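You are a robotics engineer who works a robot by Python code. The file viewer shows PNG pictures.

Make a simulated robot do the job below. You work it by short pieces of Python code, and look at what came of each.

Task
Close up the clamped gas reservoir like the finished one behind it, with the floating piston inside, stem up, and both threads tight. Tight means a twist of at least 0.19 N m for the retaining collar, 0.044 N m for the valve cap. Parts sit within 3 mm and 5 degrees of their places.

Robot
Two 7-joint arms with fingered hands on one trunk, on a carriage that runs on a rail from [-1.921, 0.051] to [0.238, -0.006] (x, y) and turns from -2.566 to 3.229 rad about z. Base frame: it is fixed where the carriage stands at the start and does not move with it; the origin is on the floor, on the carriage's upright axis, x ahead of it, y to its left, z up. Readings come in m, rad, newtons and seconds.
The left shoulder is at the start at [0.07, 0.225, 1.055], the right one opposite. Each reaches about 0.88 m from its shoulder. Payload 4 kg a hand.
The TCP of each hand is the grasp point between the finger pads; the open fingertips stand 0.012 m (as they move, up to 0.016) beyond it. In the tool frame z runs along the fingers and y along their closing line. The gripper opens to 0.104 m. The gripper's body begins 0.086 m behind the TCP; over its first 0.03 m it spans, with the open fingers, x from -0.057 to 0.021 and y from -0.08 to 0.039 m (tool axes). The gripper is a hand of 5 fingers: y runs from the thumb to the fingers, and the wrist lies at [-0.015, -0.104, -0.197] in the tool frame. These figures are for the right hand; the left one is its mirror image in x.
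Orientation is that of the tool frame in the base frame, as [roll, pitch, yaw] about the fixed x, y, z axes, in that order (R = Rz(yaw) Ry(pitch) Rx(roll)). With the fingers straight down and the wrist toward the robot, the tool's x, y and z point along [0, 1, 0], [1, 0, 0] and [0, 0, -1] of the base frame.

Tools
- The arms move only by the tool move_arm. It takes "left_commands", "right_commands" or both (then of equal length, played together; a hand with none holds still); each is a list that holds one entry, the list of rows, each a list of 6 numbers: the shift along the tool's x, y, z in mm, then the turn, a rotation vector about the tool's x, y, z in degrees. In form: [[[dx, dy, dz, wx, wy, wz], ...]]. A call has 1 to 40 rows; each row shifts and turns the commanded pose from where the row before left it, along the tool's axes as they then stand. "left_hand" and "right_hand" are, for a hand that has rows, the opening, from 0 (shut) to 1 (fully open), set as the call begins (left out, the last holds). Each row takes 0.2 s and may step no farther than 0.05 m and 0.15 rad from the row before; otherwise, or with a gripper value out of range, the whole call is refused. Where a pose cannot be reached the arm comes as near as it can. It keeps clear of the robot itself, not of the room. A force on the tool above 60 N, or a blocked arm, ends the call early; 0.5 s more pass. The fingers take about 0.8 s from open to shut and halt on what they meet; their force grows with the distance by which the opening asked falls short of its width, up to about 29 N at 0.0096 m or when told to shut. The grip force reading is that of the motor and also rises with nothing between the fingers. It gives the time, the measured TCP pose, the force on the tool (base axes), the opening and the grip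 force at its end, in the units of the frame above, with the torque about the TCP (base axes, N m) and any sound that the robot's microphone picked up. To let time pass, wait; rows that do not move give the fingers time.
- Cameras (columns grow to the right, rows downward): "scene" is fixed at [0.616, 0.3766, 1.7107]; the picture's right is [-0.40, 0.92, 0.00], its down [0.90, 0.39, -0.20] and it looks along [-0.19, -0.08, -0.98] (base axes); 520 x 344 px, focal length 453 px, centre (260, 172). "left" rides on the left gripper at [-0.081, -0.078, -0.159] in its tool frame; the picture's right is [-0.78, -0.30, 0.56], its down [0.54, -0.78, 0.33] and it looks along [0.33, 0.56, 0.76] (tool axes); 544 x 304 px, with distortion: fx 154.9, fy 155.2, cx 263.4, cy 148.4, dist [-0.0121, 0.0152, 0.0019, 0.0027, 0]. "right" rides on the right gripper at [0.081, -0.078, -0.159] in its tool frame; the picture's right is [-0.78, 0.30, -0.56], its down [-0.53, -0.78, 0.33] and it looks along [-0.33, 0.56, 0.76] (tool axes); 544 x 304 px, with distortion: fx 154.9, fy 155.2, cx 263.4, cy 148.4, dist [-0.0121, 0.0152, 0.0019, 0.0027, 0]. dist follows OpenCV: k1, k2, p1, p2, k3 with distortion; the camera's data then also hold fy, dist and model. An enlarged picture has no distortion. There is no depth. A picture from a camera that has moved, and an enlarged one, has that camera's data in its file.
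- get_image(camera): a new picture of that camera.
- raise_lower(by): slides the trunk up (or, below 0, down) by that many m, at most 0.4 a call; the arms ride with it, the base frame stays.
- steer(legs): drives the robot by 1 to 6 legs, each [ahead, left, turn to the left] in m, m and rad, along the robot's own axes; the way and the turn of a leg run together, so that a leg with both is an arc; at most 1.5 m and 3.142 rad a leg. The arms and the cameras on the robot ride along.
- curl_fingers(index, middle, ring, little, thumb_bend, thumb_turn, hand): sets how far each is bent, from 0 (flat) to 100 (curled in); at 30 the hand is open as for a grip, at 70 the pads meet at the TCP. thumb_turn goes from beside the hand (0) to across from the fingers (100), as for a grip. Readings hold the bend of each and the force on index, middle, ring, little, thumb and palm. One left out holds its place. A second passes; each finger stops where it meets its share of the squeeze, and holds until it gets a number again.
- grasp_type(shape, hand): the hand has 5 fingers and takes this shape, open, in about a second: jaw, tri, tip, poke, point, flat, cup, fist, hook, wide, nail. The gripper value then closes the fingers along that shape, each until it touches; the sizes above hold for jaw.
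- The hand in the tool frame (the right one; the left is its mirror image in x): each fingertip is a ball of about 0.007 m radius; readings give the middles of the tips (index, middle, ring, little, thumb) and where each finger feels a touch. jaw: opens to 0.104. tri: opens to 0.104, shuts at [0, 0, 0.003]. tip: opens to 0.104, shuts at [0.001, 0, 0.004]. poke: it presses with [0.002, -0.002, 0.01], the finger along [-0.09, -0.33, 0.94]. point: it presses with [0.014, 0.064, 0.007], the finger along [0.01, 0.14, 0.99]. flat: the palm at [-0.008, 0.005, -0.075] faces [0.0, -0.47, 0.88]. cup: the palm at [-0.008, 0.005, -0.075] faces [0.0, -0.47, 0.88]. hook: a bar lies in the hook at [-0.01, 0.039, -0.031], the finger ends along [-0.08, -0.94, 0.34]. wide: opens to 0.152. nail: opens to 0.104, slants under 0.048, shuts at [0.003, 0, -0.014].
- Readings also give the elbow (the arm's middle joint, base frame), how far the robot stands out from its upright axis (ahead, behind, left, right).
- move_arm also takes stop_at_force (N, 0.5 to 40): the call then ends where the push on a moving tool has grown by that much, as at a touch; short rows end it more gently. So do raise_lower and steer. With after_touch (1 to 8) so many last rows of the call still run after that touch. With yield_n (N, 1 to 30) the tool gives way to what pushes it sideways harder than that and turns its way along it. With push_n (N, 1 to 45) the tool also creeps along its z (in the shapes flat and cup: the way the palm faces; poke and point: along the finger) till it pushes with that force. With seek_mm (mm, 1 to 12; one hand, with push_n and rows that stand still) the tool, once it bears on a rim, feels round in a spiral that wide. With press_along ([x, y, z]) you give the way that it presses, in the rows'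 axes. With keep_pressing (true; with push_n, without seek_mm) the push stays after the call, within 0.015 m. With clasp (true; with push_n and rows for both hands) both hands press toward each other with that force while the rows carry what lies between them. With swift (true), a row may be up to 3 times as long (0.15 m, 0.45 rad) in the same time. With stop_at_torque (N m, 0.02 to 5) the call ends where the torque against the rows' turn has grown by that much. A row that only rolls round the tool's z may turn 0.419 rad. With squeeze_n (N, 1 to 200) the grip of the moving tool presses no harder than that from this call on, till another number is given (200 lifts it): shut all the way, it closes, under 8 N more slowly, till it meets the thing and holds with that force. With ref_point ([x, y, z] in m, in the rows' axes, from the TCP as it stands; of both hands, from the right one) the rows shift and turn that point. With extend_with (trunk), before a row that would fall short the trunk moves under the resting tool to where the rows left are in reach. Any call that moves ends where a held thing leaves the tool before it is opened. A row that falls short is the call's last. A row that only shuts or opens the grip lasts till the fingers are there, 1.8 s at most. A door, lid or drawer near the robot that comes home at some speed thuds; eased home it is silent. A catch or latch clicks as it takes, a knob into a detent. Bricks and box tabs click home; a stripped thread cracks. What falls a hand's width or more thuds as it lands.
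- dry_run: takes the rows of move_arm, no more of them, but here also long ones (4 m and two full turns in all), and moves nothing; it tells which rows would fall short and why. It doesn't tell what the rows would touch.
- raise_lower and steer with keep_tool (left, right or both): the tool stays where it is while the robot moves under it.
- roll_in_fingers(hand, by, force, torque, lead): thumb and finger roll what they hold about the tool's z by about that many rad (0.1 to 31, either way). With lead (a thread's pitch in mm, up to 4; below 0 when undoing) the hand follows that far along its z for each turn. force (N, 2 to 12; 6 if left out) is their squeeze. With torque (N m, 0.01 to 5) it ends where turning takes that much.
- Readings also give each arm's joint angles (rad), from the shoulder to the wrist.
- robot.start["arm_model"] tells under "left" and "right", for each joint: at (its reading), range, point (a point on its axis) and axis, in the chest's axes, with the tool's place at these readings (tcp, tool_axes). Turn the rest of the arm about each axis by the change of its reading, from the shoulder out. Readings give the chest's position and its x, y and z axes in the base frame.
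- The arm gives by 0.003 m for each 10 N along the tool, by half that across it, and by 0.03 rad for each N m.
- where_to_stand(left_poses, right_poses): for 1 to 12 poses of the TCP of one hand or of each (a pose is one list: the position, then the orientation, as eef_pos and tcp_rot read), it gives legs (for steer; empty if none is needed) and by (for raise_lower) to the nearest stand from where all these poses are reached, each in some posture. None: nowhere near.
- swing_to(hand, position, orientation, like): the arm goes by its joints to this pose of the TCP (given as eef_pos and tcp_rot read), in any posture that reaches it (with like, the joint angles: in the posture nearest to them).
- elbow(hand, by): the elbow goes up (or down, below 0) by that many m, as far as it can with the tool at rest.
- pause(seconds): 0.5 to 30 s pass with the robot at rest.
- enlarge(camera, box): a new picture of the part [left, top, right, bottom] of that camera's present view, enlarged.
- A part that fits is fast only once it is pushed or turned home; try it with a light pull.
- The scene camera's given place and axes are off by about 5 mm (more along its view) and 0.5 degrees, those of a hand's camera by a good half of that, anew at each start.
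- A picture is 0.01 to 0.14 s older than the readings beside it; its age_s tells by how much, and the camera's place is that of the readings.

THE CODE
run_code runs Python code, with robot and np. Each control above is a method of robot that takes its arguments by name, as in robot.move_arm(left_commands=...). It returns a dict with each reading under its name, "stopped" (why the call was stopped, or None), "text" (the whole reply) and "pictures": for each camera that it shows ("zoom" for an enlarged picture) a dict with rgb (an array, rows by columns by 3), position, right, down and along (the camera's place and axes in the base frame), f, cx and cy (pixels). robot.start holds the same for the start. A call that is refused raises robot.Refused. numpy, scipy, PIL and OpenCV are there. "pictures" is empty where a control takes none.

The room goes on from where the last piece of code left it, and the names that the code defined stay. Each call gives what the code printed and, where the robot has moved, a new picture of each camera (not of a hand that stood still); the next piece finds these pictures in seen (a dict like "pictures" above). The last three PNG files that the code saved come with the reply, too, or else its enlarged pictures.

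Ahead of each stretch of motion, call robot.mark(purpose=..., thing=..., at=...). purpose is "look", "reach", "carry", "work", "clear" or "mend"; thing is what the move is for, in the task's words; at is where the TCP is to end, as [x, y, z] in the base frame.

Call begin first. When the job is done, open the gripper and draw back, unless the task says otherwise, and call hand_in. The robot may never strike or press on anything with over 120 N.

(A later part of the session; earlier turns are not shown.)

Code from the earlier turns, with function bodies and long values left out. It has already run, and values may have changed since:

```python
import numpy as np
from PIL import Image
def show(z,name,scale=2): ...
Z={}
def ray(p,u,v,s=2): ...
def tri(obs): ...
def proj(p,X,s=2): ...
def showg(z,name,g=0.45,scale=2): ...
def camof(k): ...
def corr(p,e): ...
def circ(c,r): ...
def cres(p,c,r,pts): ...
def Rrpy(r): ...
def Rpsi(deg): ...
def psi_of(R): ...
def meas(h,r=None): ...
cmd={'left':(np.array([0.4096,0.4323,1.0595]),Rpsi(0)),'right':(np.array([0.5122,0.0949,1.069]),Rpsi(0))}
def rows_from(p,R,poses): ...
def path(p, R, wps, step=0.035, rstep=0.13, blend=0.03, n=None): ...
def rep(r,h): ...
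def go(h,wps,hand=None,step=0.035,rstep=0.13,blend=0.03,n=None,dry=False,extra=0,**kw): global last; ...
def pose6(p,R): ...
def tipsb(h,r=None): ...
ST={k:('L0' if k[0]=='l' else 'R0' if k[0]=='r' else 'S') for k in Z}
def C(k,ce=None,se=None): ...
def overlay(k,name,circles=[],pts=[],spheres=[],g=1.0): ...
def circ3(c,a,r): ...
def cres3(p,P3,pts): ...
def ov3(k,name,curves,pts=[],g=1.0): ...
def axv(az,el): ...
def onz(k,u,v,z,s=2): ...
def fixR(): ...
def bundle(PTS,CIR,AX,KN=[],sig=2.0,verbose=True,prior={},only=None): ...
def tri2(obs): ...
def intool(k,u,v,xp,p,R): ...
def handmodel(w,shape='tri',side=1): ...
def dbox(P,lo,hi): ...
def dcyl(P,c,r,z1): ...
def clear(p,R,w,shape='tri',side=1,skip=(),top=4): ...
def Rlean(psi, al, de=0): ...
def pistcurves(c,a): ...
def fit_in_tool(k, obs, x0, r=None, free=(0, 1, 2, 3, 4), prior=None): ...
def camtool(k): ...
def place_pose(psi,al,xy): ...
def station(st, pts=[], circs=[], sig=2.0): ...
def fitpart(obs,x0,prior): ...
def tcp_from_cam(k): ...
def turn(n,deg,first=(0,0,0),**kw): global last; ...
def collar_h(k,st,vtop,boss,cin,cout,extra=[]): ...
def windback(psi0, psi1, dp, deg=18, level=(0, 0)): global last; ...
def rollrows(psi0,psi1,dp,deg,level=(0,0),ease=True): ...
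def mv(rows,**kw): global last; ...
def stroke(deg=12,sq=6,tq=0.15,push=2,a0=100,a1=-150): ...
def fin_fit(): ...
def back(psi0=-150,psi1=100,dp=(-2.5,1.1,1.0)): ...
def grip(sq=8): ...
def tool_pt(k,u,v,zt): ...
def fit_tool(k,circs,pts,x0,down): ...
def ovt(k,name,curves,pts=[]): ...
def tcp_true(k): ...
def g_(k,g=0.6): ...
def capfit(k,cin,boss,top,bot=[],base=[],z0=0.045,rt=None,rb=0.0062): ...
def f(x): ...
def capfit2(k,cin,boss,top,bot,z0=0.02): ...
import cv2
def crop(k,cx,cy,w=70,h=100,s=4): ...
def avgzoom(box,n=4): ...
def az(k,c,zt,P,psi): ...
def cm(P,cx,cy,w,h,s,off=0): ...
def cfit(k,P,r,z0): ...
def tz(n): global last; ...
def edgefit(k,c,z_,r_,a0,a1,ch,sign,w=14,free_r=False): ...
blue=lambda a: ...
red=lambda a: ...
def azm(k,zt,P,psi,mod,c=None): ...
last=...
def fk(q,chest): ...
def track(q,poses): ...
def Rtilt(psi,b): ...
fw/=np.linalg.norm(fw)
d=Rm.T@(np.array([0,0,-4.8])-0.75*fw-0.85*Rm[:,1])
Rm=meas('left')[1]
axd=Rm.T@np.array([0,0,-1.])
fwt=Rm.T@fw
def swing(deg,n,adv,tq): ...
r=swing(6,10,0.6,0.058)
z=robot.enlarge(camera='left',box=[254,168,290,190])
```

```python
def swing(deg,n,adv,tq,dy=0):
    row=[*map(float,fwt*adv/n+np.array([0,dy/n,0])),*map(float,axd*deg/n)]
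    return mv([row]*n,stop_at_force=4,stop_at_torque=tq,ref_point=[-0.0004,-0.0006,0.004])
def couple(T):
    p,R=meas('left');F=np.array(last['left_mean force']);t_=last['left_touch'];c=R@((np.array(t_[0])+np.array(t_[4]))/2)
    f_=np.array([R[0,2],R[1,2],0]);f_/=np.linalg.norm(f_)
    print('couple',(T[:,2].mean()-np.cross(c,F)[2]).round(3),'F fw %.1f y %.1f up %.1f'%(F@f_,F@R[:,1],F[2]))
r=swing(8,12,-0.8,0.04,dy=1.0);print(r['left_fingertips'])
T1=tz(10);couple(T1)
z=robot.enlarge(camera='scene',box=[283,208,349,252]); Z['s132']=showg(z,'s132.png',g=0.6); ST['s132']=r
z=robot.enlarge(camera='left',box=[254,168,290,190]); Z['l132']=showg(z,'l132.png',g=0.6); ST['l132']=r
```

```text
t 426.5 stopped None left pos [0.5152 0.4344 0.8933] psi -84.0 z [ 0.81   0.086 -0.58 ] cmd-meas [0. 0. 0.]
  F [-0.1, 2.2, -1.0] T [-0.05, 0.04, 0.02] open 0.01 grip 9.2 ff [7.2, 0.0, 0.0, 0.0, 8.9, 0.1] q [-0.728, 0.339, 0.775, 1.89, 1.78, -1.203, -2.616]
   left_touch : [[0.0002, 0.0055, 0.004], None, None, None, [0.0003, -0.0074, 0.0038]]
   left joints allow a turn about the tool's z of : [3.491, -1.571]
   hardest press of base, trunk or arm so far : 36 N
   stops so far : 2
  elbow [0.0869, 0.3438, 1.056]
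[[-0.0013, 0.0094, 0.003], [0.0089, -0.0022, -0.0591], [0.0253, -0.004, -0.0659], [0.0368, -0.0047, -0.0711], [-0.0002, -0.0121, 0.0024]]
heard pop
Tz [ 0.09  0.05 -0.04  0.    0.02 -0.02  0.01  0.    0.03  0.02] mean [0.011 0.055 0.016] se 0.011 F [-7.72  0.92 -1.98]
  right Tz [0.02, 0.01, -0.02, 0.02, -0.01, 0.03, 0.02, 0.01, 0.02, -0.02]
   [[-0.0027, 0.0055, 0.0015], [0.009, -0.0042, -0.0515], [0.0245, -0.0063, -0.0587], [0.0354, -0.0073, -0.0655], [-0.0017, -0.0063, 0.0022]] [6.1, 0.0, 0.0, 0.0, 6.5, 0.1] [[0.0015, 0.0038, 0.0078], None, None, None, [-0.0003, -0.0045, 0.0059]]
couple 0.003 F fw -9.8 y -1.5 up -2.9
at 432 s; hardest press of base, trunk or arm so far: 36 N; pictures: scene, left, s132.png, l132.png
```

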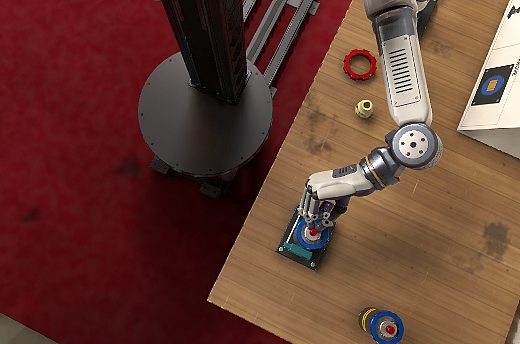

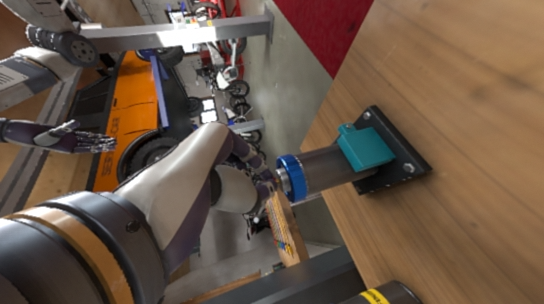

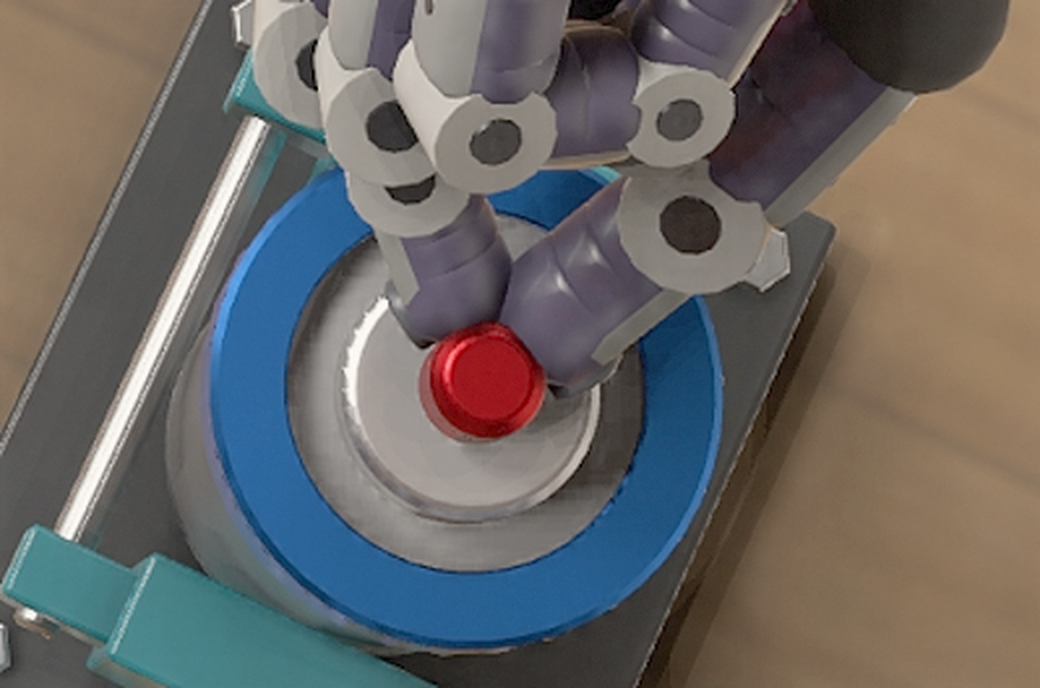

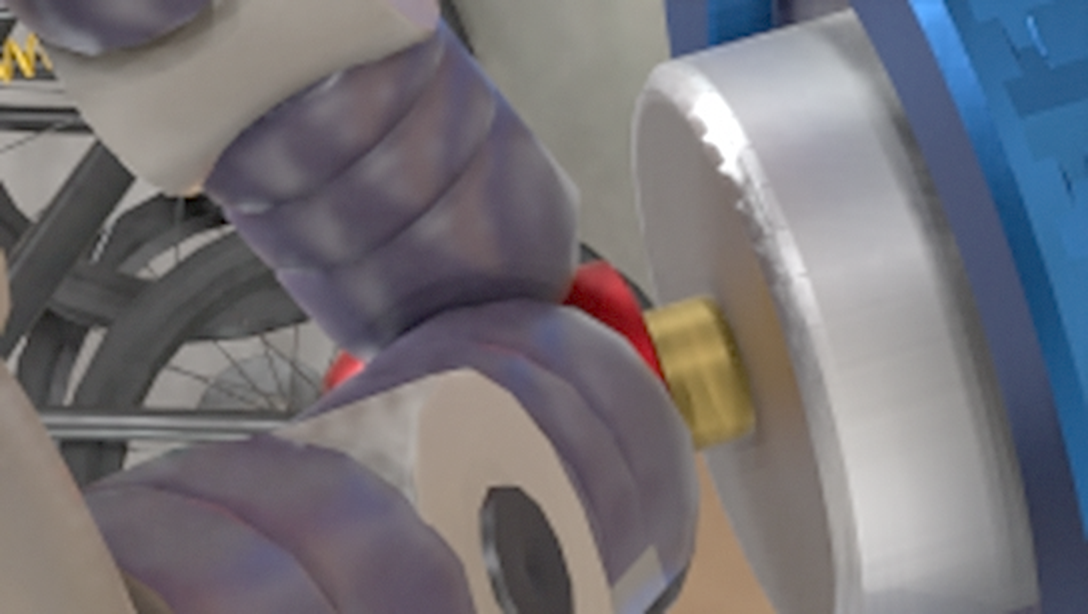

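```python
robot.mark(purpose='mend',thing='valve cap',at=[0.5195,0.436,0.9])
r=mv([[0]*6,[0]*6],left_hand=0.36)
pm,Rm=meas('left');cmd['left']=(pm,Rm)
Rv=Rpsi(-84);pv=np.array([0.5197,0.4358,0.8955])
wps=[(pm+[0,0,0.010],Rtilt(-84,42)),(pv+[0,0,0.008],Rtilt(-84,8)),(pv,Rv)]
r=go('left',wps,step=0.012,rstep=0.11,blend=0.004);print(r['left_elbow'],r['left_fingertips'])
z=robot.enlarge(camera='left',box=[258,168,294,190]); Z['l133']=showg(z,'l133.png',g=0.6); ST['l133']=r
```

```text
t 435.0 stopped None left pos [0.5103 0.4348 0.8941] psi -84.0 z [ 0.813  0.087 -0.576] cmd-meas [0. 0. 0.]
  F [-0.1, 0.5, -0.4] T [-0.02, -0.02, -0.01] open 0.0371 grip 0.1 ff [0.0, 0.0, 0.0, 0.0, 0.0, 0.0] q [-0.738, 0.33, 0.784, 1.895, 1.787, -1.21, -2.628]
   left_mean force : [-0.65, 0.04, 0.06]
   right_mean force : [-0.03, 0.0, -0.18]
   left joints allow a turn about the tool's z of : [3.491, -1.571]
   hardest press of base, trunk or arm so far : 36 N
   stops so far : 2
  elbow [0.0843, 0.3421, 1.0602]
t 437.2 stopped None left pos [0.5283 0.4361 0.8959] psi -84.0 z [ 0.002 -0.    -1.   ] cmd-meas [-8.6 -0.3 -0.4]
  F [-0.1, -0.5, -0.2] T [0.02, 0.05, -0.02] open 0.0371 grip 0.2 ff [0.1, 0.0, 0.1, 0.0, 0.0, 0.0] q [-0.515, 0.984, 0.384, 1.749, 1.686, -1.463, -1.59]
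   left joints allow a turn about the tool's z of : [2.094, -3.84]
   hardest press of base, trunk or arm so far : 36 N
   stops so far : 2
[0.2139, 0.5086, 1.1334] [[0.0001, 0.0262, 0.0034], [0.0087, -0.0042, -0.0476], [0.0249, -0.0066, -0.0558], [0.036, -0.0079, -0.0615], [0.0, -0.0265, 0.0029]]
at 437 s; hardest press of base, trunk or arm so far: 36 N; pictures: scene, left, l133.png
```

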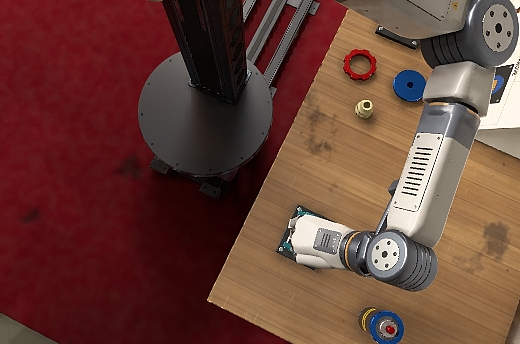

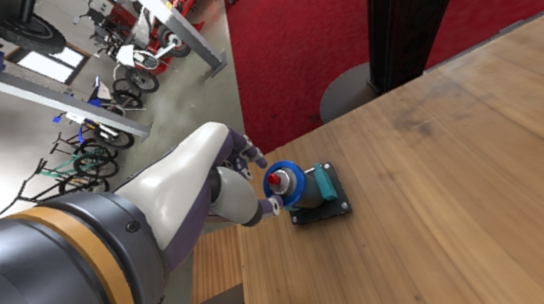

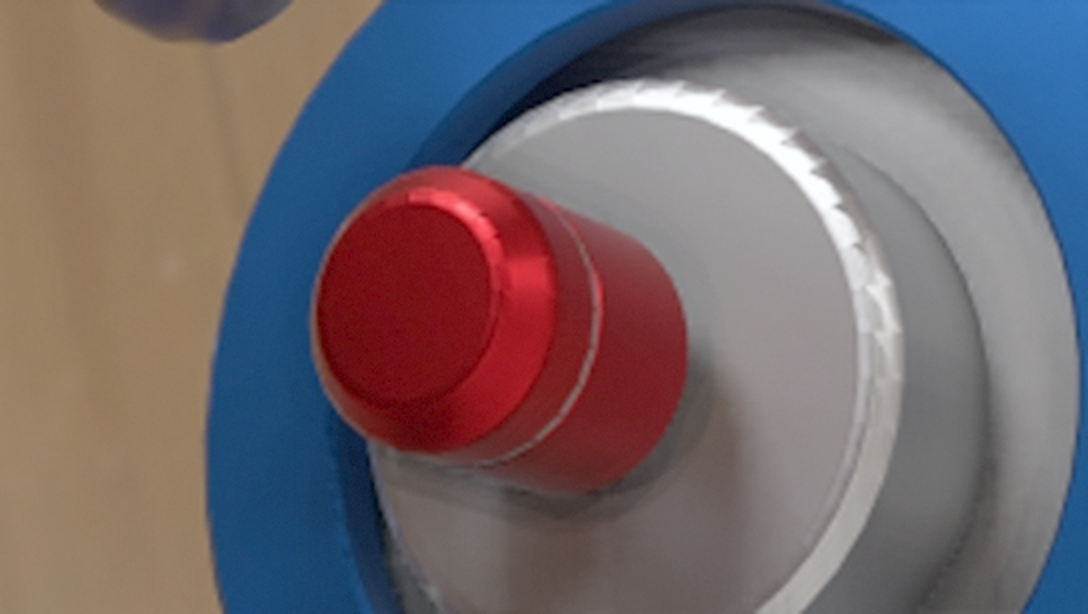

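```python
def capxy(k,tcpz):
    a=Z[k]['rgb'].astype(int);m=(a[...,0]>70)&(a[...,0]>2.5*a[...,1])&(a[...,0]>2.0*a[...,2])
    n,lab,st,_=cv2.connectedComponentsWithStats(m.astype(np.uint8));i=1+st[1:,4].argmax();u=2*st[i,0]+90;v=2*st[i,1]+135
    dz=(tcpz-0.8939)*1e3;xy=np.linalg.solve([[-15.5,-6.1],[9.8,-15.2]],[u-256-11.2*dz,v-358-3.7*dz])+[0.1,-1.2]
    print(k,'top',u,v,'cap in tool',xy.round(2));return xy
capxy('l96',0.8939);capxy('l119',0.8937);c=capxy('l133',0.8959);s=c-[-0.6,-0.8]
robot.mark(purpose='mend',thing='end cap',at=[0.5208,0.4368,0.887])
r=mv([[float(s[0]*.6),float(s[1]*.6),0,0,0,0],[float(s[0]*.4),float(s[1]*.4),1,0,0,0],[0]*6],left_hand=0.26)
z=robot.enlarge(camera='left',box=[258,168,294,190]); Z['l134']=showg(z,'l134.png',g=0.6); ST['l134']=r
c=capxy('l134',r['left_eef_pos'][2]);s=c-[-0.6,-0.8]
if np.abs(s).max()<3:
    r=mv([[float(s[0]),float(s[1]),2,0,0,0],[0,0,3,0,0,0],[0,0,2,0,0,0],[0,0,1.5,0,0,0],[0,0,1.5,0,0,0],[0]*6],left_hand=0.0,squeeze_n=3,stop_at_force=9)
    print(r['left_fingertips'])
```

```text
l96 top 266 367 cap in tool [-0.23 -2.  ]
l119 top 374 331 cap in tool [-6.63 -3.81]
l133 top 432 303 cap in tool [-9.09 -3.02]
t 438.1 stopped None left pos [0.5187 0.4374 0.895 ] psi -84.0 z [ 0.003 -0.    -1.   ] cmd-meas [0. 0. 0.]
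  F [-0.1, -0.4, 0.7] T [-0.01, -0.01, -0.04] open 0.0269 grip 0.0 ff [0.1, 0.0, 0.0, 0.1, 0.0, 0.1] q [-0.55, 0.97, 0.415, 1.763, 1.681, -1.466, -1.602]
   left joints allow a turn about the tool's z of : [2.094, -3.491]
   hardest press of base, trunk or arm so far : 36 N
   stops so far : 2
  elbow [0.2078, 0.5026, 1.1341]
l134 top 334 353 cap in tool [-3.47 -2.9 ]
t 439.9 stopped stopped in row 6 (left hand): the force on the tool changed by as much as was asked; the commanded pose now lies on the row's line, as far along as the tool got left pos [0.5152 0.4365 0.8908] psi -84.2 z [ 0.003 -0.004 -1.   ] cmd-meas [0. 0. 0.]
  F [-2.3, -1.1, 1.2] T [-0.03, 0.02, 0.0] open 0.0066 grip 3.2 ff [4.3, 0.1, 0.0, 0.0, 2.8, 0.0] q [-0.562, 0.97, 0.408, 1.752, 1.689, -1.452, -1.621]
   left_touch : [[0.0, 0.0105, 0.0082], None, None, None, [0.0022, -0.006, 0.0027]]
   left joints allow a turn about the tool's z of : [2.094, -3.142]
   heard : snap
   hardest press of base, trunk or arm so far : 36 N
   stops so far : 2
   stopped in row 6 (left hand) : the force on the tool changed by as much as was asked; the commanded pose now lies on the row's line, as far along as the tool got
  elbow [0.2045, 0.5062, 1.1336]
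[[-0.0011, 0.0111, 0.0035], [0.0083, -0.0037, -0.0506], [0.0248, -0.0074, -0.0596], [0.0361, -0.0079, -0.0651], [-0.0014, -0.0111, 0.0021]]
at 440 s; hardest press of base, trunk or arm so far: 36 N; pictures: scene, left, l134.png
```

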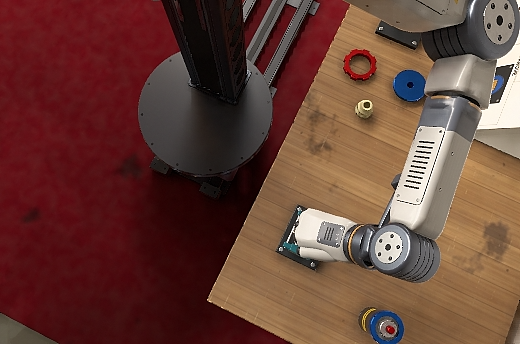

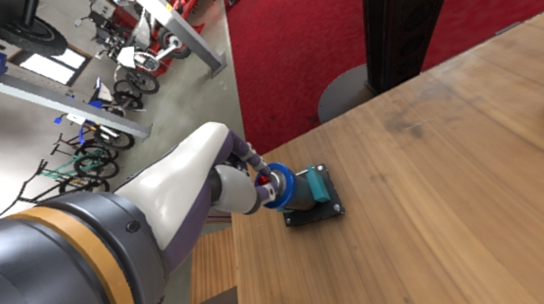

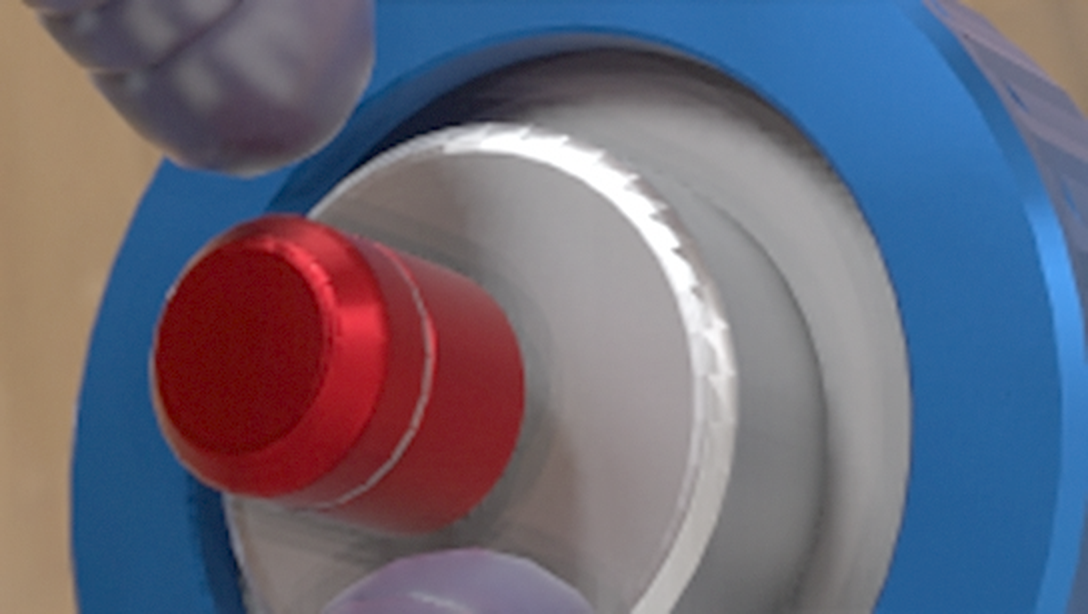

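```python
def capxy(k,tcpz):
    a=cv2.GaussianBlur(Z[k]['rgb'],(0,0),1).astype(float);m=(a[...,0]>25)&(a[...,0]>2.6*a[...,1])&(a[...,0]>2.0*a[...,2])
    n,lab,st,_=cv2.connectedComponentsWithStats(m.astype(np.uint8));i=1+st[1:,4].argmax();u=2*st[i,0]+84;v=2*st[i,1]+130
    dz=(tcpz-0.8939)*1e3;xy=np.linalg.solve([[-15.5,-6.1],[9.8,-15.2]],[u-256-11.2*dz,v-356-3.7*dz])+[0.1,-1.2]
    print(k,'top',u,v,'cap in tool',xy.round(2));return xy
for k,zz in [('l96',0.8939),('l97',0.8928),('l119',0.8937),('l133',0.8959),('l134',0.895)]: capxy(k,zz)
robot.mark(purpose='reach',thing='valve cap',at=[0.5205,0.4355,0.8935])
r=mv([[0.8,0.5,-1.5,0,0,0],[2.2,1.4,-2,0,0,0],[1.7,1.1,-1,0,0,0],[0]*6],left_hand=0.24)
z=robot.enlarge(camera='left',box=[258,168,294,190]); Z['l135']=showg(z,'l135.png',g=0.6); ST['l135']=r
c=capxy('l135',r['left_eef_pos'][2])
```

```text
l96 top 254 356 cap in tool [ 0.2  -1.13]
l97 top 242 354 cap in tool [ 0.23 -1.25]
l119 top 280 328 cap in tool [-1.81 -0.64]
l133 top 400 298 cap in tool [-7.51 -1.8 ]
l134 top 238 348 cap in tool [1.41 0.44]
t 441.1 stopped None left pos [0.5195 0.437  0.8952] psi -84.0 z [ 0.003 -0.002 -1.   ] cmd-meas [0. 0. 0.]
  F [0.0, 0.0, 0.7] T [-0.01, -0.01, -0.02] open 0.0239 grip 0.1 ff [0.0, 0.0, 0.0, 0.0, 0.1, 0.0] q [-0.546, 0.981, 0.401, 1.756, 1.691, -1.452, -1.604]
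   left joints allow a turn about the tool's z of : [2.094, -3.491]
   hardest press of base, trunk or arm so far : 36 N
   stops so far : 2
  elbow [0.2086, 0.505, 1.1367]
l135 top 280 338 cap in tool [-0.86 -0.32]
at 441 s; hardest press of base, trunk or arm so far: 36 N; pictures: scene, left, l135.png
```

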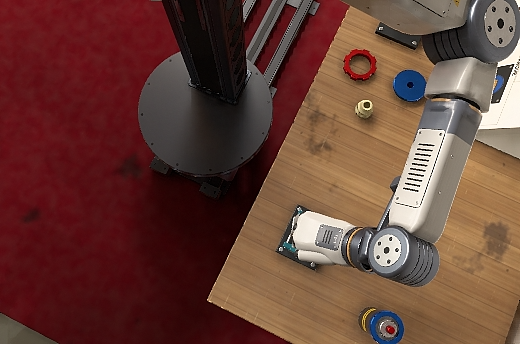

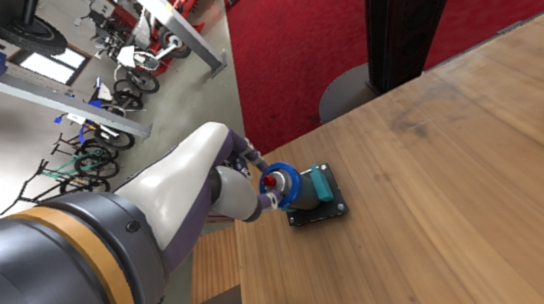

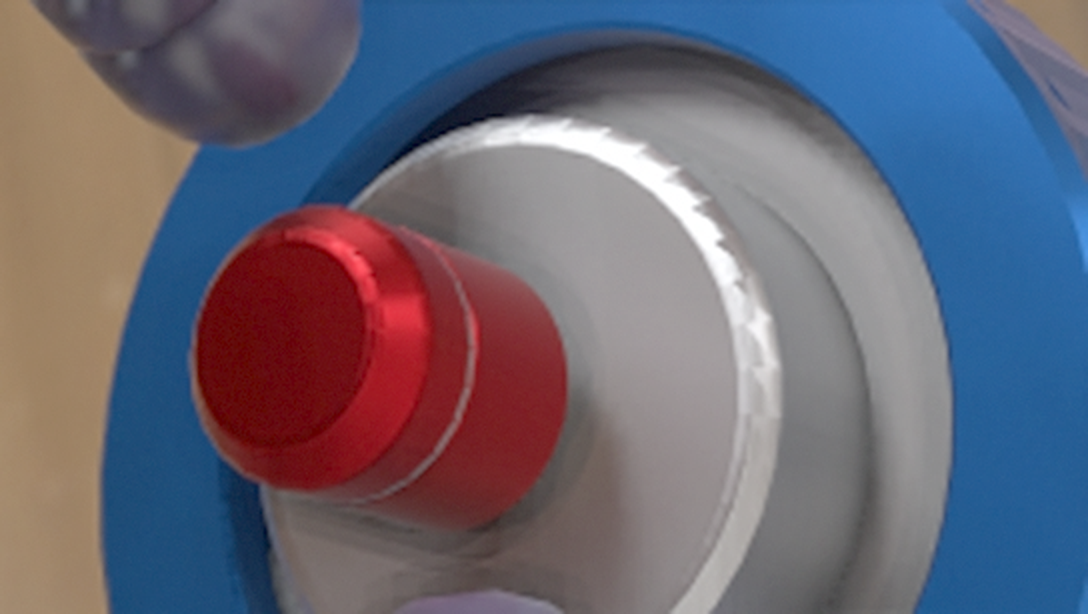

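```python
robot.mark(purpose='work',thing='valve cap',at=[0.519,0.4365,0.8937])
r=mv([[-0.6,0.5,1.4,0,0,0]],squeeze_n=200)
r=robot.roll_in_fingers(hand='left',by=1.6,force=12,torque=0.05,lead=0.8);last=r;cmd['left']=meas('left');rep(r,'left');print(r['text'][-200:])
print(r['left_fingertips'])
z=robot.enlarge(camera='left',box=[258,168,294,190]); Z['l136']=showg(z,'l136.png',g=0.6); ST['l136']=r
c=capxy('l136',r['left_eef_pos'][2])
```

```text
t 441.6 stopped None left pos [0.5207 0.4352 0.894 ] psi -84.2 z [ 0.003 -0.002 -1.   ] cmd-meas [0. 0. 0.]
  F [0.2, -0.3, 0.4] T [0.02, -0.01, 0.01] open 0.0239 grip 0.1 ff [0.0, 0.1, 0.1, 0.0, 0.0, 0.0] q [-0.545, 0.981, 0.398, 1.754, 1.691, -1.452, -1.607]
   left joints allow a turn about the tool's z of : [2.094, -3.491]
   hardest press of base, trunk or arm so far : 36 N
   stops so far : 2
  elbow [0.2086, 0.505, 1.1367]
t 448.9 stopped None left pos [0.5176 0.4388 0.892 ] psi -84.1 z [ 0.001 -0.002 -1.   ] cmd-meas [0. 0. 0.]
  F [-7.3, 7.4, 0.5] T [0.0, -0.02, 0.0] open 0.0104 grip 0.0 ff [11.1, 0.0, 0.1, 0.0, 0.1, 0.1] q [-0.552, 0.979, 0.405, 1.751, 1.689, -1.456, -1.611]
   left_mean force : [0.26, -0.21, 0.1]
   left_touch : [[-0.0011, -0.0009, -0.002], None, None, None, None]
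   right_mean force : [0.0, 0.0, -0.12]
   heard : pop
   hardest press of base, trunk or arm so far : 36 N
   stops so far : 2
   fingers rolled : 2.601
   strokes : 2
.3027]
chest axes: [[1.0, -0.0014, 0.0014], [0.0014, 1.0, -0.0012], [-0.0014, 0.0012, 1.0]]
heard: pop
hardest press of base, trunk or arm so far: 36 N
stops so far: 2
fingers rolled: 2.601
strokes: 2
[[-0.0049, -0.0081, -0.0045], [0.0077, -0.0027, -0.0511], [0.0254, -0.0065, -0.0583], [0.0361, -0.007, -0.0642], [0.0058, -0.0147, 0.0035]]
l136 top 180 452 cap in tool [ 5.04 -4.79]
at 449 s; hardest press of base, trunk or arm so far: 36 N; pictures: scene, left, l136.png
```

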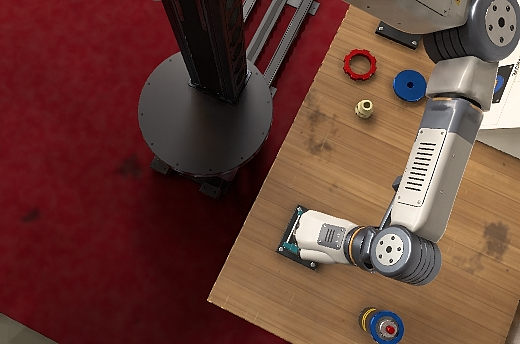

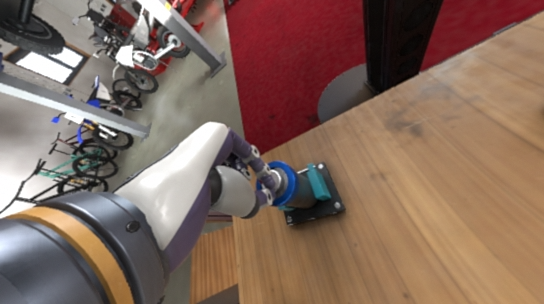

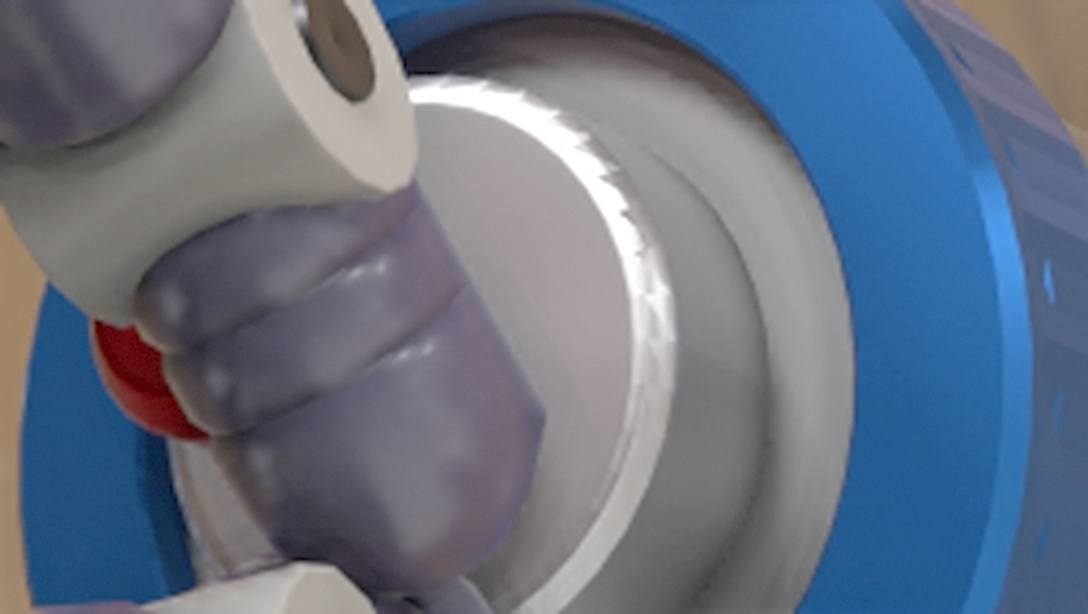

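```python
robot.mark(purpose='mend',thing='valve cap',at=[0.519,0.436,0.918])
r=mv([[-2.5,-3,0,0,0,0],[-2.5,-2.5,-1,0,0,0],[-2,-1,-5,0,0,0],[0,0,-11,0,0,0],[2,2,-8,0,0,0]])
print(r['left_fingertips'],r['left_shape'])
z=robot.enlarge(camera='left',box=[262,170,310,200]); Z['l137']=showg(z,'l137.png',g=0.6); ST['l137']=r
```

```text
t 450.5 stopped None left pos [0.515  0.4396 0.9172] psi -84.0 z [ 0.006 -0.002 -1.   ] cmd-meas [0. 0. 0.]
  F [0.0, 0.5, 0.3] T [0.02, 0.0, 0.01] open 0.019 grip 0.0 ff [0.0, 0.0, 0.1, 0.1, 0.0, 0.1] q [-0.595, 0.986, 0.49, 1.799, 1.716, -1.492, -1.578]
   left joints allow a turn about the tool's z of : [2.094, -3.665]
   hardest press of base, trunk or arm so far : 36 N
   stops so far : 2
  elbow [0.2035, 0.5066, 1.1444]
[[-0.0002, 0.0176, 0.0042], [0.0083, -0.0041, -0.0467], [0.0248, -0.0075, -0.056], [0.0366, -0.0089, -0.0615], [0.0, -0.0156, 0.0033]] tip
at 451 s; hardest press of base, trunk or arm so far: 36 N; pictures: scene, left, l137.png
```

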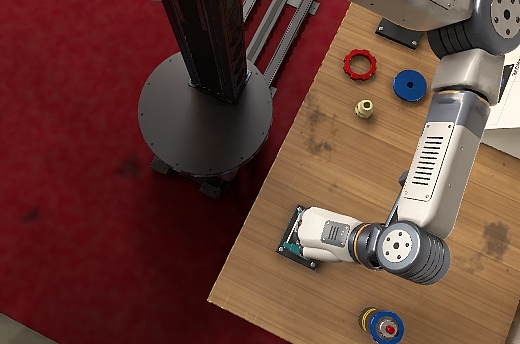

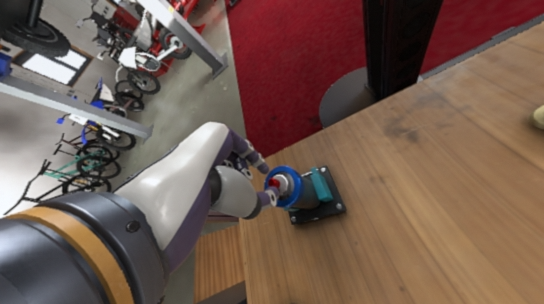

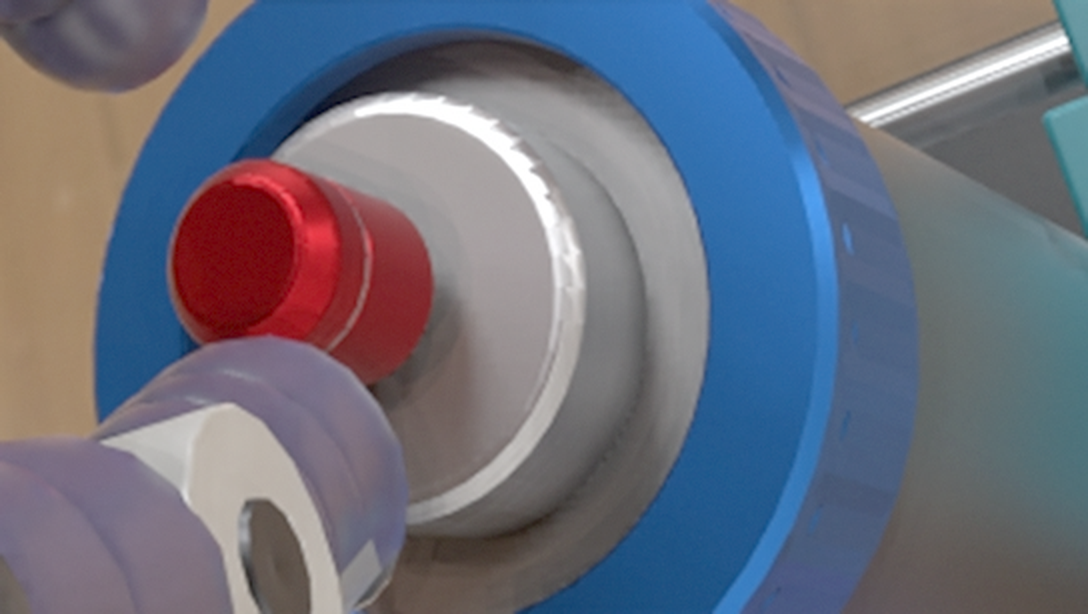

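```python
Z['l138']=avgzoom([268,174,304,196],6)
a=cv2.GaussianBlur(Z['l138']['rgb'],(0,0),1).astype(float)
def topc(k,off=(84,130)):
    a=cv2.GaussianBlur(Z[k]['rgb'],(0,0),1).astype(float);m=(a[...,0]>25)&(a[...,0]>2.6*a[...,1])&(a[...,0]>2.0*a[...,2])
    n,lab,st,_=cv2.connectedComponentsWithStats(m.astype(np.uint8));i=1+st[1:,4].argmax();return 2*st[i,0]+off[0],2*st[i,1]+off[1]
ks=['l119','l135','l109','l138'];tp={k:topc(k) for k in ks};print(tp,[round(psi_of(meas('left',ST[k])[1]),1) for k in ['l119','l135','l109','l137']])
Image.fromarray(np.hstack([crop(k,tp[k][0]+55,tp[k][1]-50,w=70,h=100,s=6) for k in ks])).save('cmp.png')
Image.fromarray(np.hstack([crop(k,tp[k][0]+(440 if i<2 else 390),tp[k][1]-60,w=80,h=200,s=4) for i,k in enumerate(ks)])).save('cmp2.png')
```

```text
{'l119': (np.int32(280), np.int32(328)), 'l135': (np.int32(280), np.int32(338)), 'l109': (np.int32(208), np.int32(286)), 'l138': (np.int32(152), np.int32(250))} [np.float64(-84.5), np.float64(-84.0), np.float64(-84.6), np.float64(-84.0)]
at 451 s; hardest press of base, trunk or arm so far: 36 N; pictures: cmp.png, cmp2.png
```

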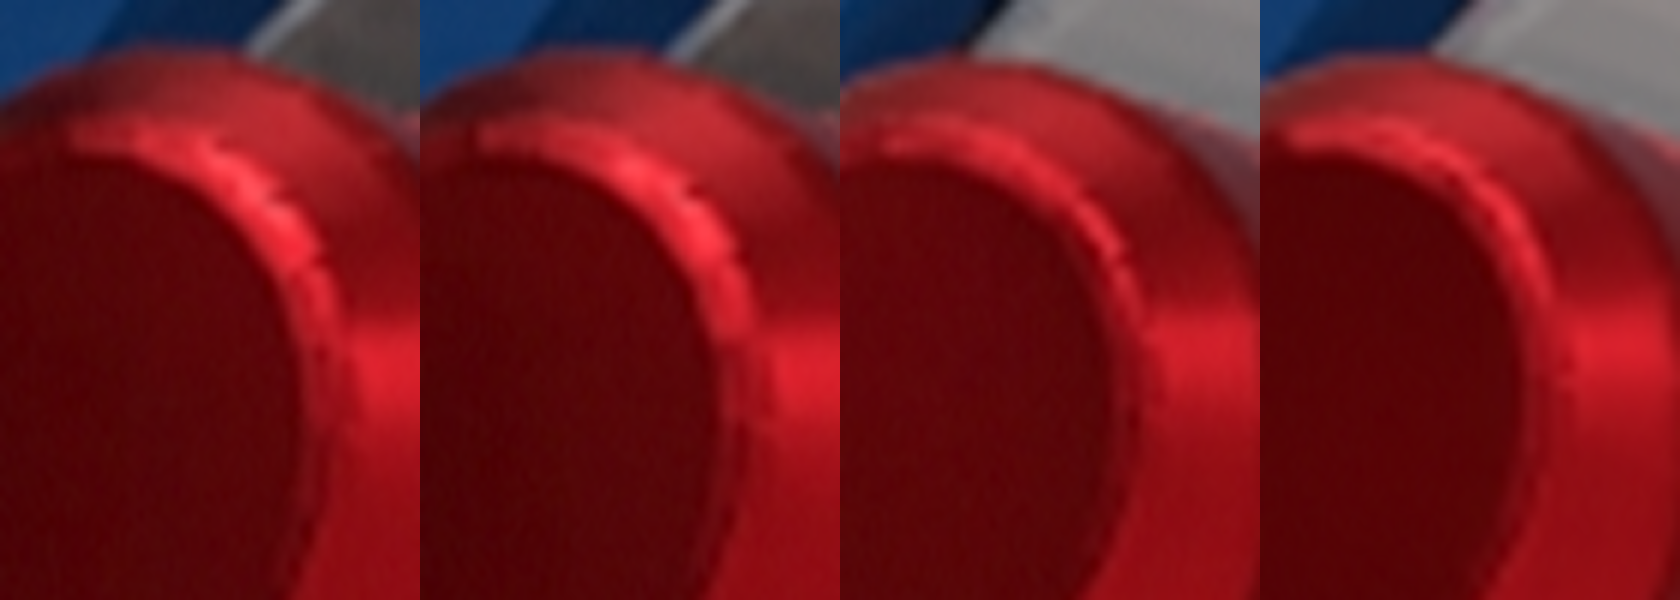

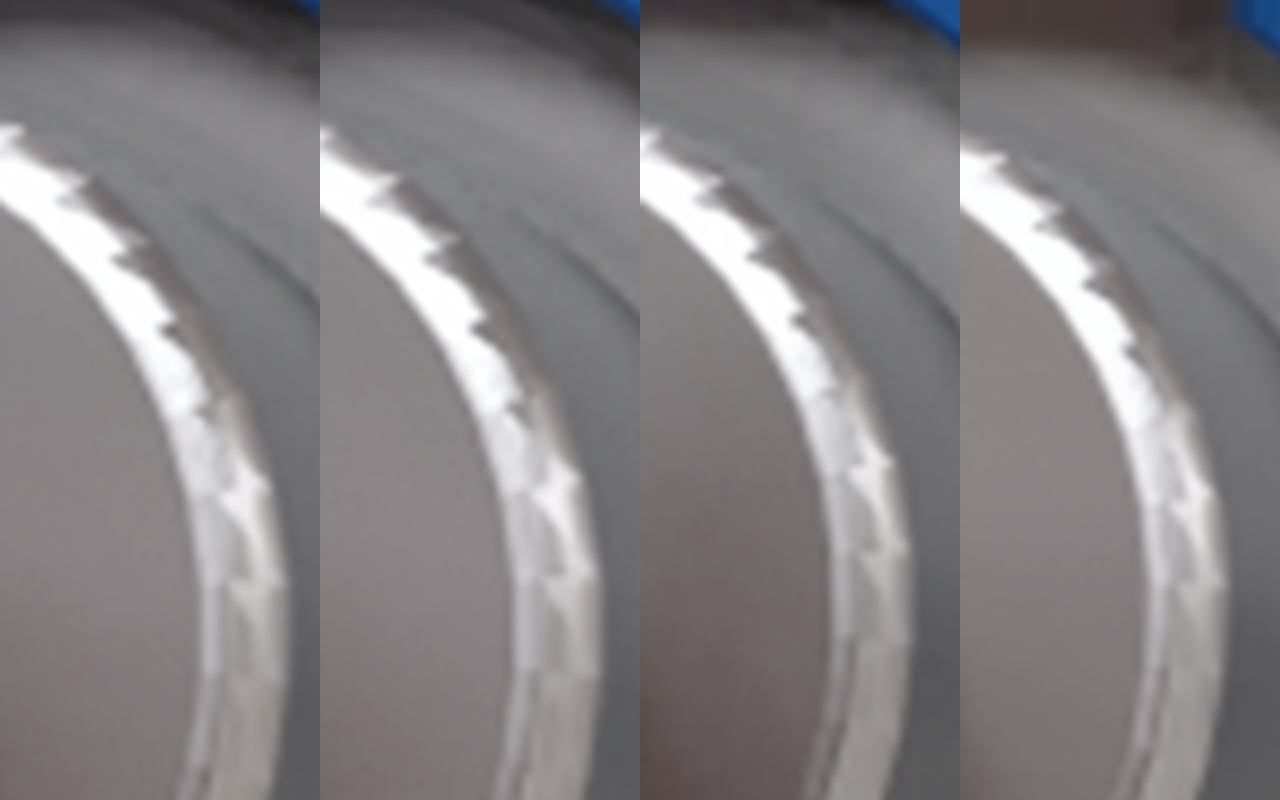

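```python
robot.mark(purpose='mend',thing='valve cap',at=[0.523,0.434,0.895])
r=robot.grasp_type(shape='jaw',hand='left');last=r;print(r['left_ft_force'],r.get('heard'),r['left_fingertips'])
r=mv([[2.5,2.2,2,0,0,0],[3,2.6,6,0,0,0],[1.8,1.6,7,0,0,0],[0,0,5,0,0,0],[0,0,2,0,0,0],[0]*6],left_hand=0.24)
print(r['left_fingertips'])
z=robot.enlarge(camera='left',box=[258,168,294,190]); Z['l139']=showg(z,'l139.png',g=0.6); ST['l139']=r
c=capxy('l139',r['left_eef_pos'][2])
```

```text
[-0.6, 0.3, 0.5] None [[-0.0043, 0.053, 0.0037], [0.0112, 0.0525, 0.0042], [0.0292, 0.0541, 0.0013], [0.0452, 0.0483, -0.0148], [0.0, -0.0589, 0.0018]]
t 453.2 stopped None left pos [0.5228 0.432  0.897 ] psi -84.0 z [ 0.004 -0.002 -1.   ] cmd-meas [0. 0. 0.]
  F [-0.7, 0.3, 0.8] T [-0.03, 0.0, 0.04] open 0.025 grip 0.0 ff [0.0, 0.1, 0.1, 0.0, 0.3, 0.0] q [-0.538, 0.983, 0.393, 1.765, 1.689, -1.45, -1.592]
   left_touch : [None, None, None, None, [-0.0016, -0.011, 0.0017]]
   left joints allow a turn about the tool's z of : [2.094, -3.491]
   hardest press of base, trunk or arm so far : 36 N
   stops so far : 2
  elbow [0.211, 0.505, 1.136]
[[-0.0061, 0.0168, 0.0031], [0.011, 0.0188, 0.0026], [0.0277, 0.0207, 0.0002], [0.0415, 0.0229, -0.0124], [0.0001, -0.0176, 0.0021]]
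l139 top 348 398 cap in tool [-2.22 -4.7 ]
at 453 s; hardest press of base, trunk or arm so far: 36 N; pictures: scene, left, l139.png
```

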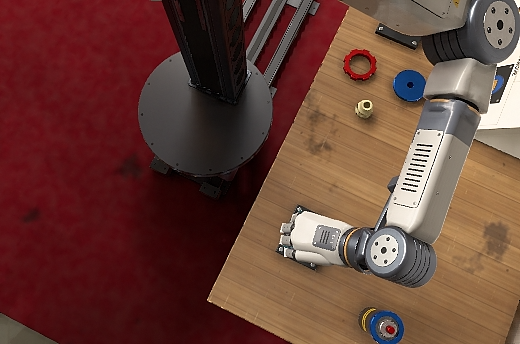

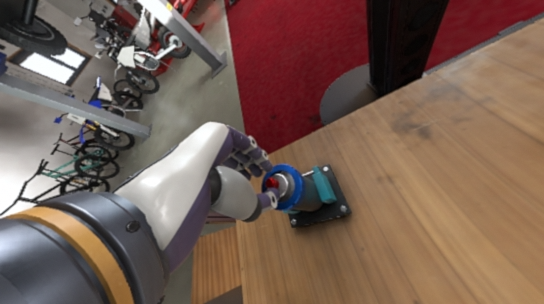

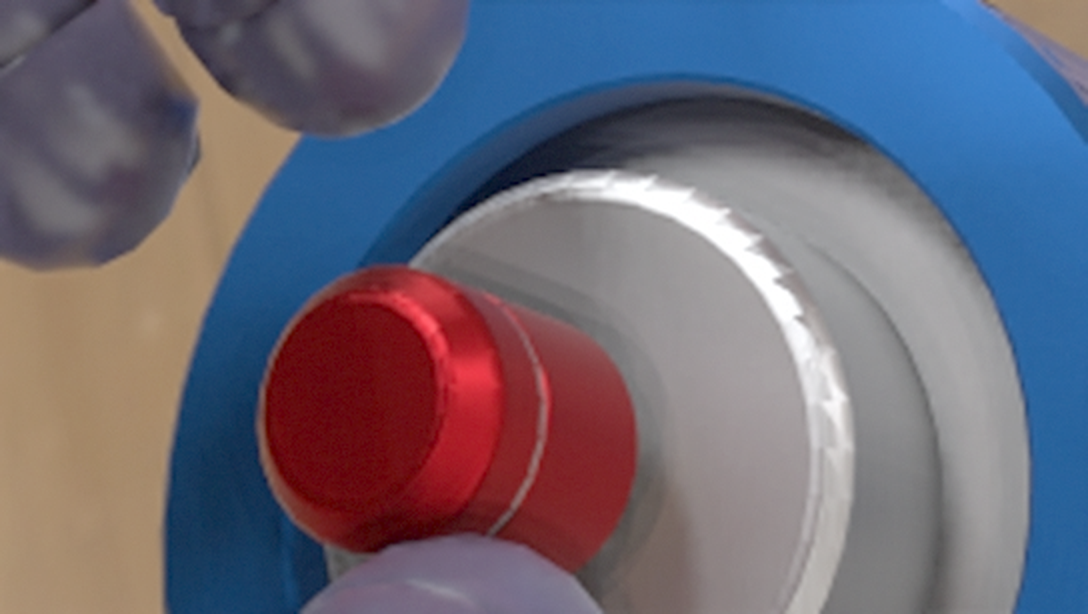

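```python
robot.mark(purpose='mend',thing='end cap',at=[0.5228,0.436,0.887])
r=mv([[0.2,-2.5,1,0,0,0],[0.1,-1.5,2,0,0,0]])
r=mv([[0,0,3,0,0,0],[0,0,2,0,0,0],[0,0,1.5,0,0,0],[0,0,1.5,0,0,0],[0,0,1.0,0,0,0],[0]*6],left_hand=0.0,squeeze_n=3,stop_at_force=9)
print(r['left_fingertips'])
z=robot.enlarge(camera='left',box=[250,165,298,195]); Z['l140']=showg(z,'l140.png',g=0.6); ST['l140']=r
```

```text
t 454.0 stopped None left pos [0.5216 0.4362 0.893 ] psi -84.1 z [ 0.004 -0.002 -1.   ] cmd-meas [0. 0. 0.]
  F [0.4, 0.2, 0.2] T [-0.03, -0.01, -0.02] open 0.0259 grip 0.0 ff [0.0, 0.0, 0.1, 0.0, 0.0, 0.0] q [-0.538, 0.979, 0.393, 1.747, 1.689, -1.454, -1.609]
   left joints allow a turn about the tool's z of : [2.094, -3.665]
   hardest press of base, trunk or arm so far : 36 N
   stops so far : 2
  elbow [0.2125, 0.5033, 1.1354]
t 455.8 stopped stopped in row 6 (left hand): the force on the tool changed by as much as was asked; the commanded pose now lies on the row's line, as far along as the tool got left pos [0.5232 0.4365 0.8881] psi -84.1 z [ 0.008 -0.006 -1.   ] cmd-meas [0. 0. 0.]
  F [-0.5, 0.4, 1.2] T [-0.06, 0.03, 0.04] open 0.0087 grip 3.2 ff [2.3, 0.6, 0.1, 0.1, 2.4, 0.0] q [-0.529, 0.976, 0.382, 1.737, 1.688, -1.449, -1.621]
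   left_touch : [[-0.0054, 0.0143, 0.0117], [0.0072, 0.0045, 0.0108], None, None, [-0.0021, -0.0067, 0.0033]]
   left joints allow a turn about the tool's z of : [2.094, -3.316]
   heard : snap
   hardest press of base, trunk or arm so far : 36 N
   stops so far : 2
   stopped in row 6 (left hand) : the force on the tool changed by as much as was asked; the commanded pose now lies on the row's line, as far along as the tool got
  elbow [0.2094, 0.5034, 1.1316]
[[-0.0063, 0.0123, 0.0035], [0.0113, 0.0062, 0.0029], [0.0283, 0.0053, 0.0], [0.043, 0.0069, -0.012], [-0.0002, -0.0117, 0.0032]]
at 456 s; hardest press of base, trunk or arm so far: 36 N; pictures: scene, left, l140.png
```

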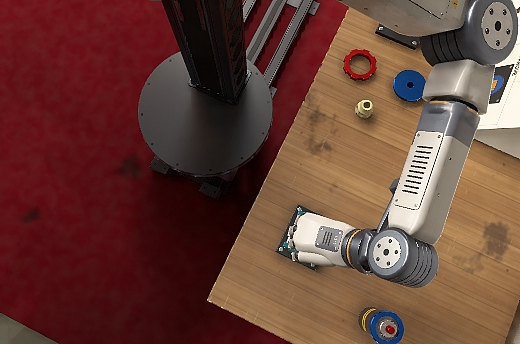

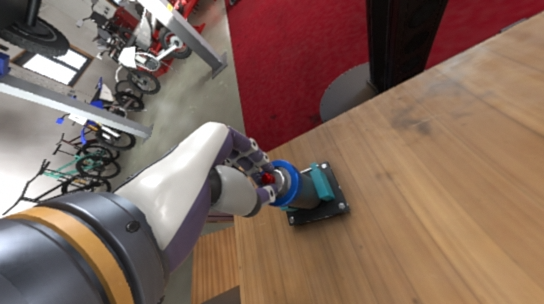

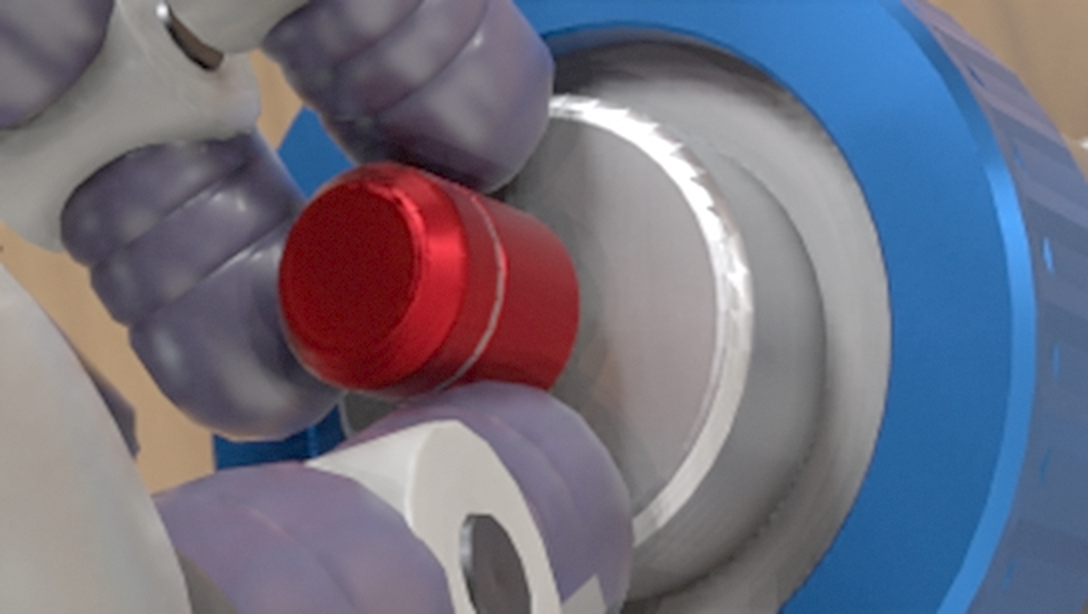

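```python
robot.mark(purpose='reach',thing='valve cap',at=[0.5225,0.436,0.8932])
r=mv([[0,0,-2,0,0,0],[0,0,-3.3,0,0,0],[0]*6],left_hand=0.21)
print(r['left_fingertips'])
z=robot.enlarge(camera='left',box=[258,168,294,190]); Z['l141']=showg(z,'l141.png',g=0.6); ST['l141']=r
c=capxy('l141',r['left_eef_pos'][2])
for k,zz in [('l117',0.8912),('l118',0.8912),('l115',0.892),('l120',0.894),('l111',0.8929)]:
    capxy(k,zz);t_=ST[k].get('left_touch');print('    touch',(np.array(t_[0])+np.array(t_[4]))[:2]*500)
```

```text
t 457.4 stopped None left pos [0.5222 0.4363 0.8941] psi -84.2 z [ 0.008 -0.006 -1.   ] cmd-meas [0. 0. 0.]
  F [0.3, 0.1, -0.4] T [0.03, -0.05, 0.03] open 0.0214 grip 0.0 ff [0.1, 0.1, 0.0, 0.0, 0.0, 0.0] q [-0.536, 0.977, 0.394, 1.745, 1.691, -1.456, -1.614]
   left joints allow a turn about the tool's z of : [2.094, -3.491]
   hardest press of base, trunk or arm so far : 36 N
   stops so far : 2
  elbow [0.2079, 0.5052, 1.133]
[[-0.0062, 0.0169, 0.0045], [0.0111, 0.0171, 0.0032], [0.0284, 0.0187, 0.0004], [0.0428, 0.02, -0.0128], [0.0007, -0.0174, 0.0029]]
l141 top 278 298 cap in tool [-2.13  1.23]
l117 top 266 304 cap in tool [-2.84 -0.33]
    touch [-2.1 -0.1]
l118 top 262 318 cap in tool [-2.34 -0.93]
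    touch [-2.2 -0.2]
l115 top 258 258 cap in tool [-2.98  2.8 ]
    touch [-2.55  2.25]
l120 top 286 334 cap in tool [-1.85 -0.98]
    touch [-0.55 -0.65]
l111 top 260 328 cap in tool [-1.18 -0.43]
    touch [-1.65 -0.95]
at 457 s; hardest press of base, trunk or arm so far: 36 N; pictures: scene, left, l141.png
```

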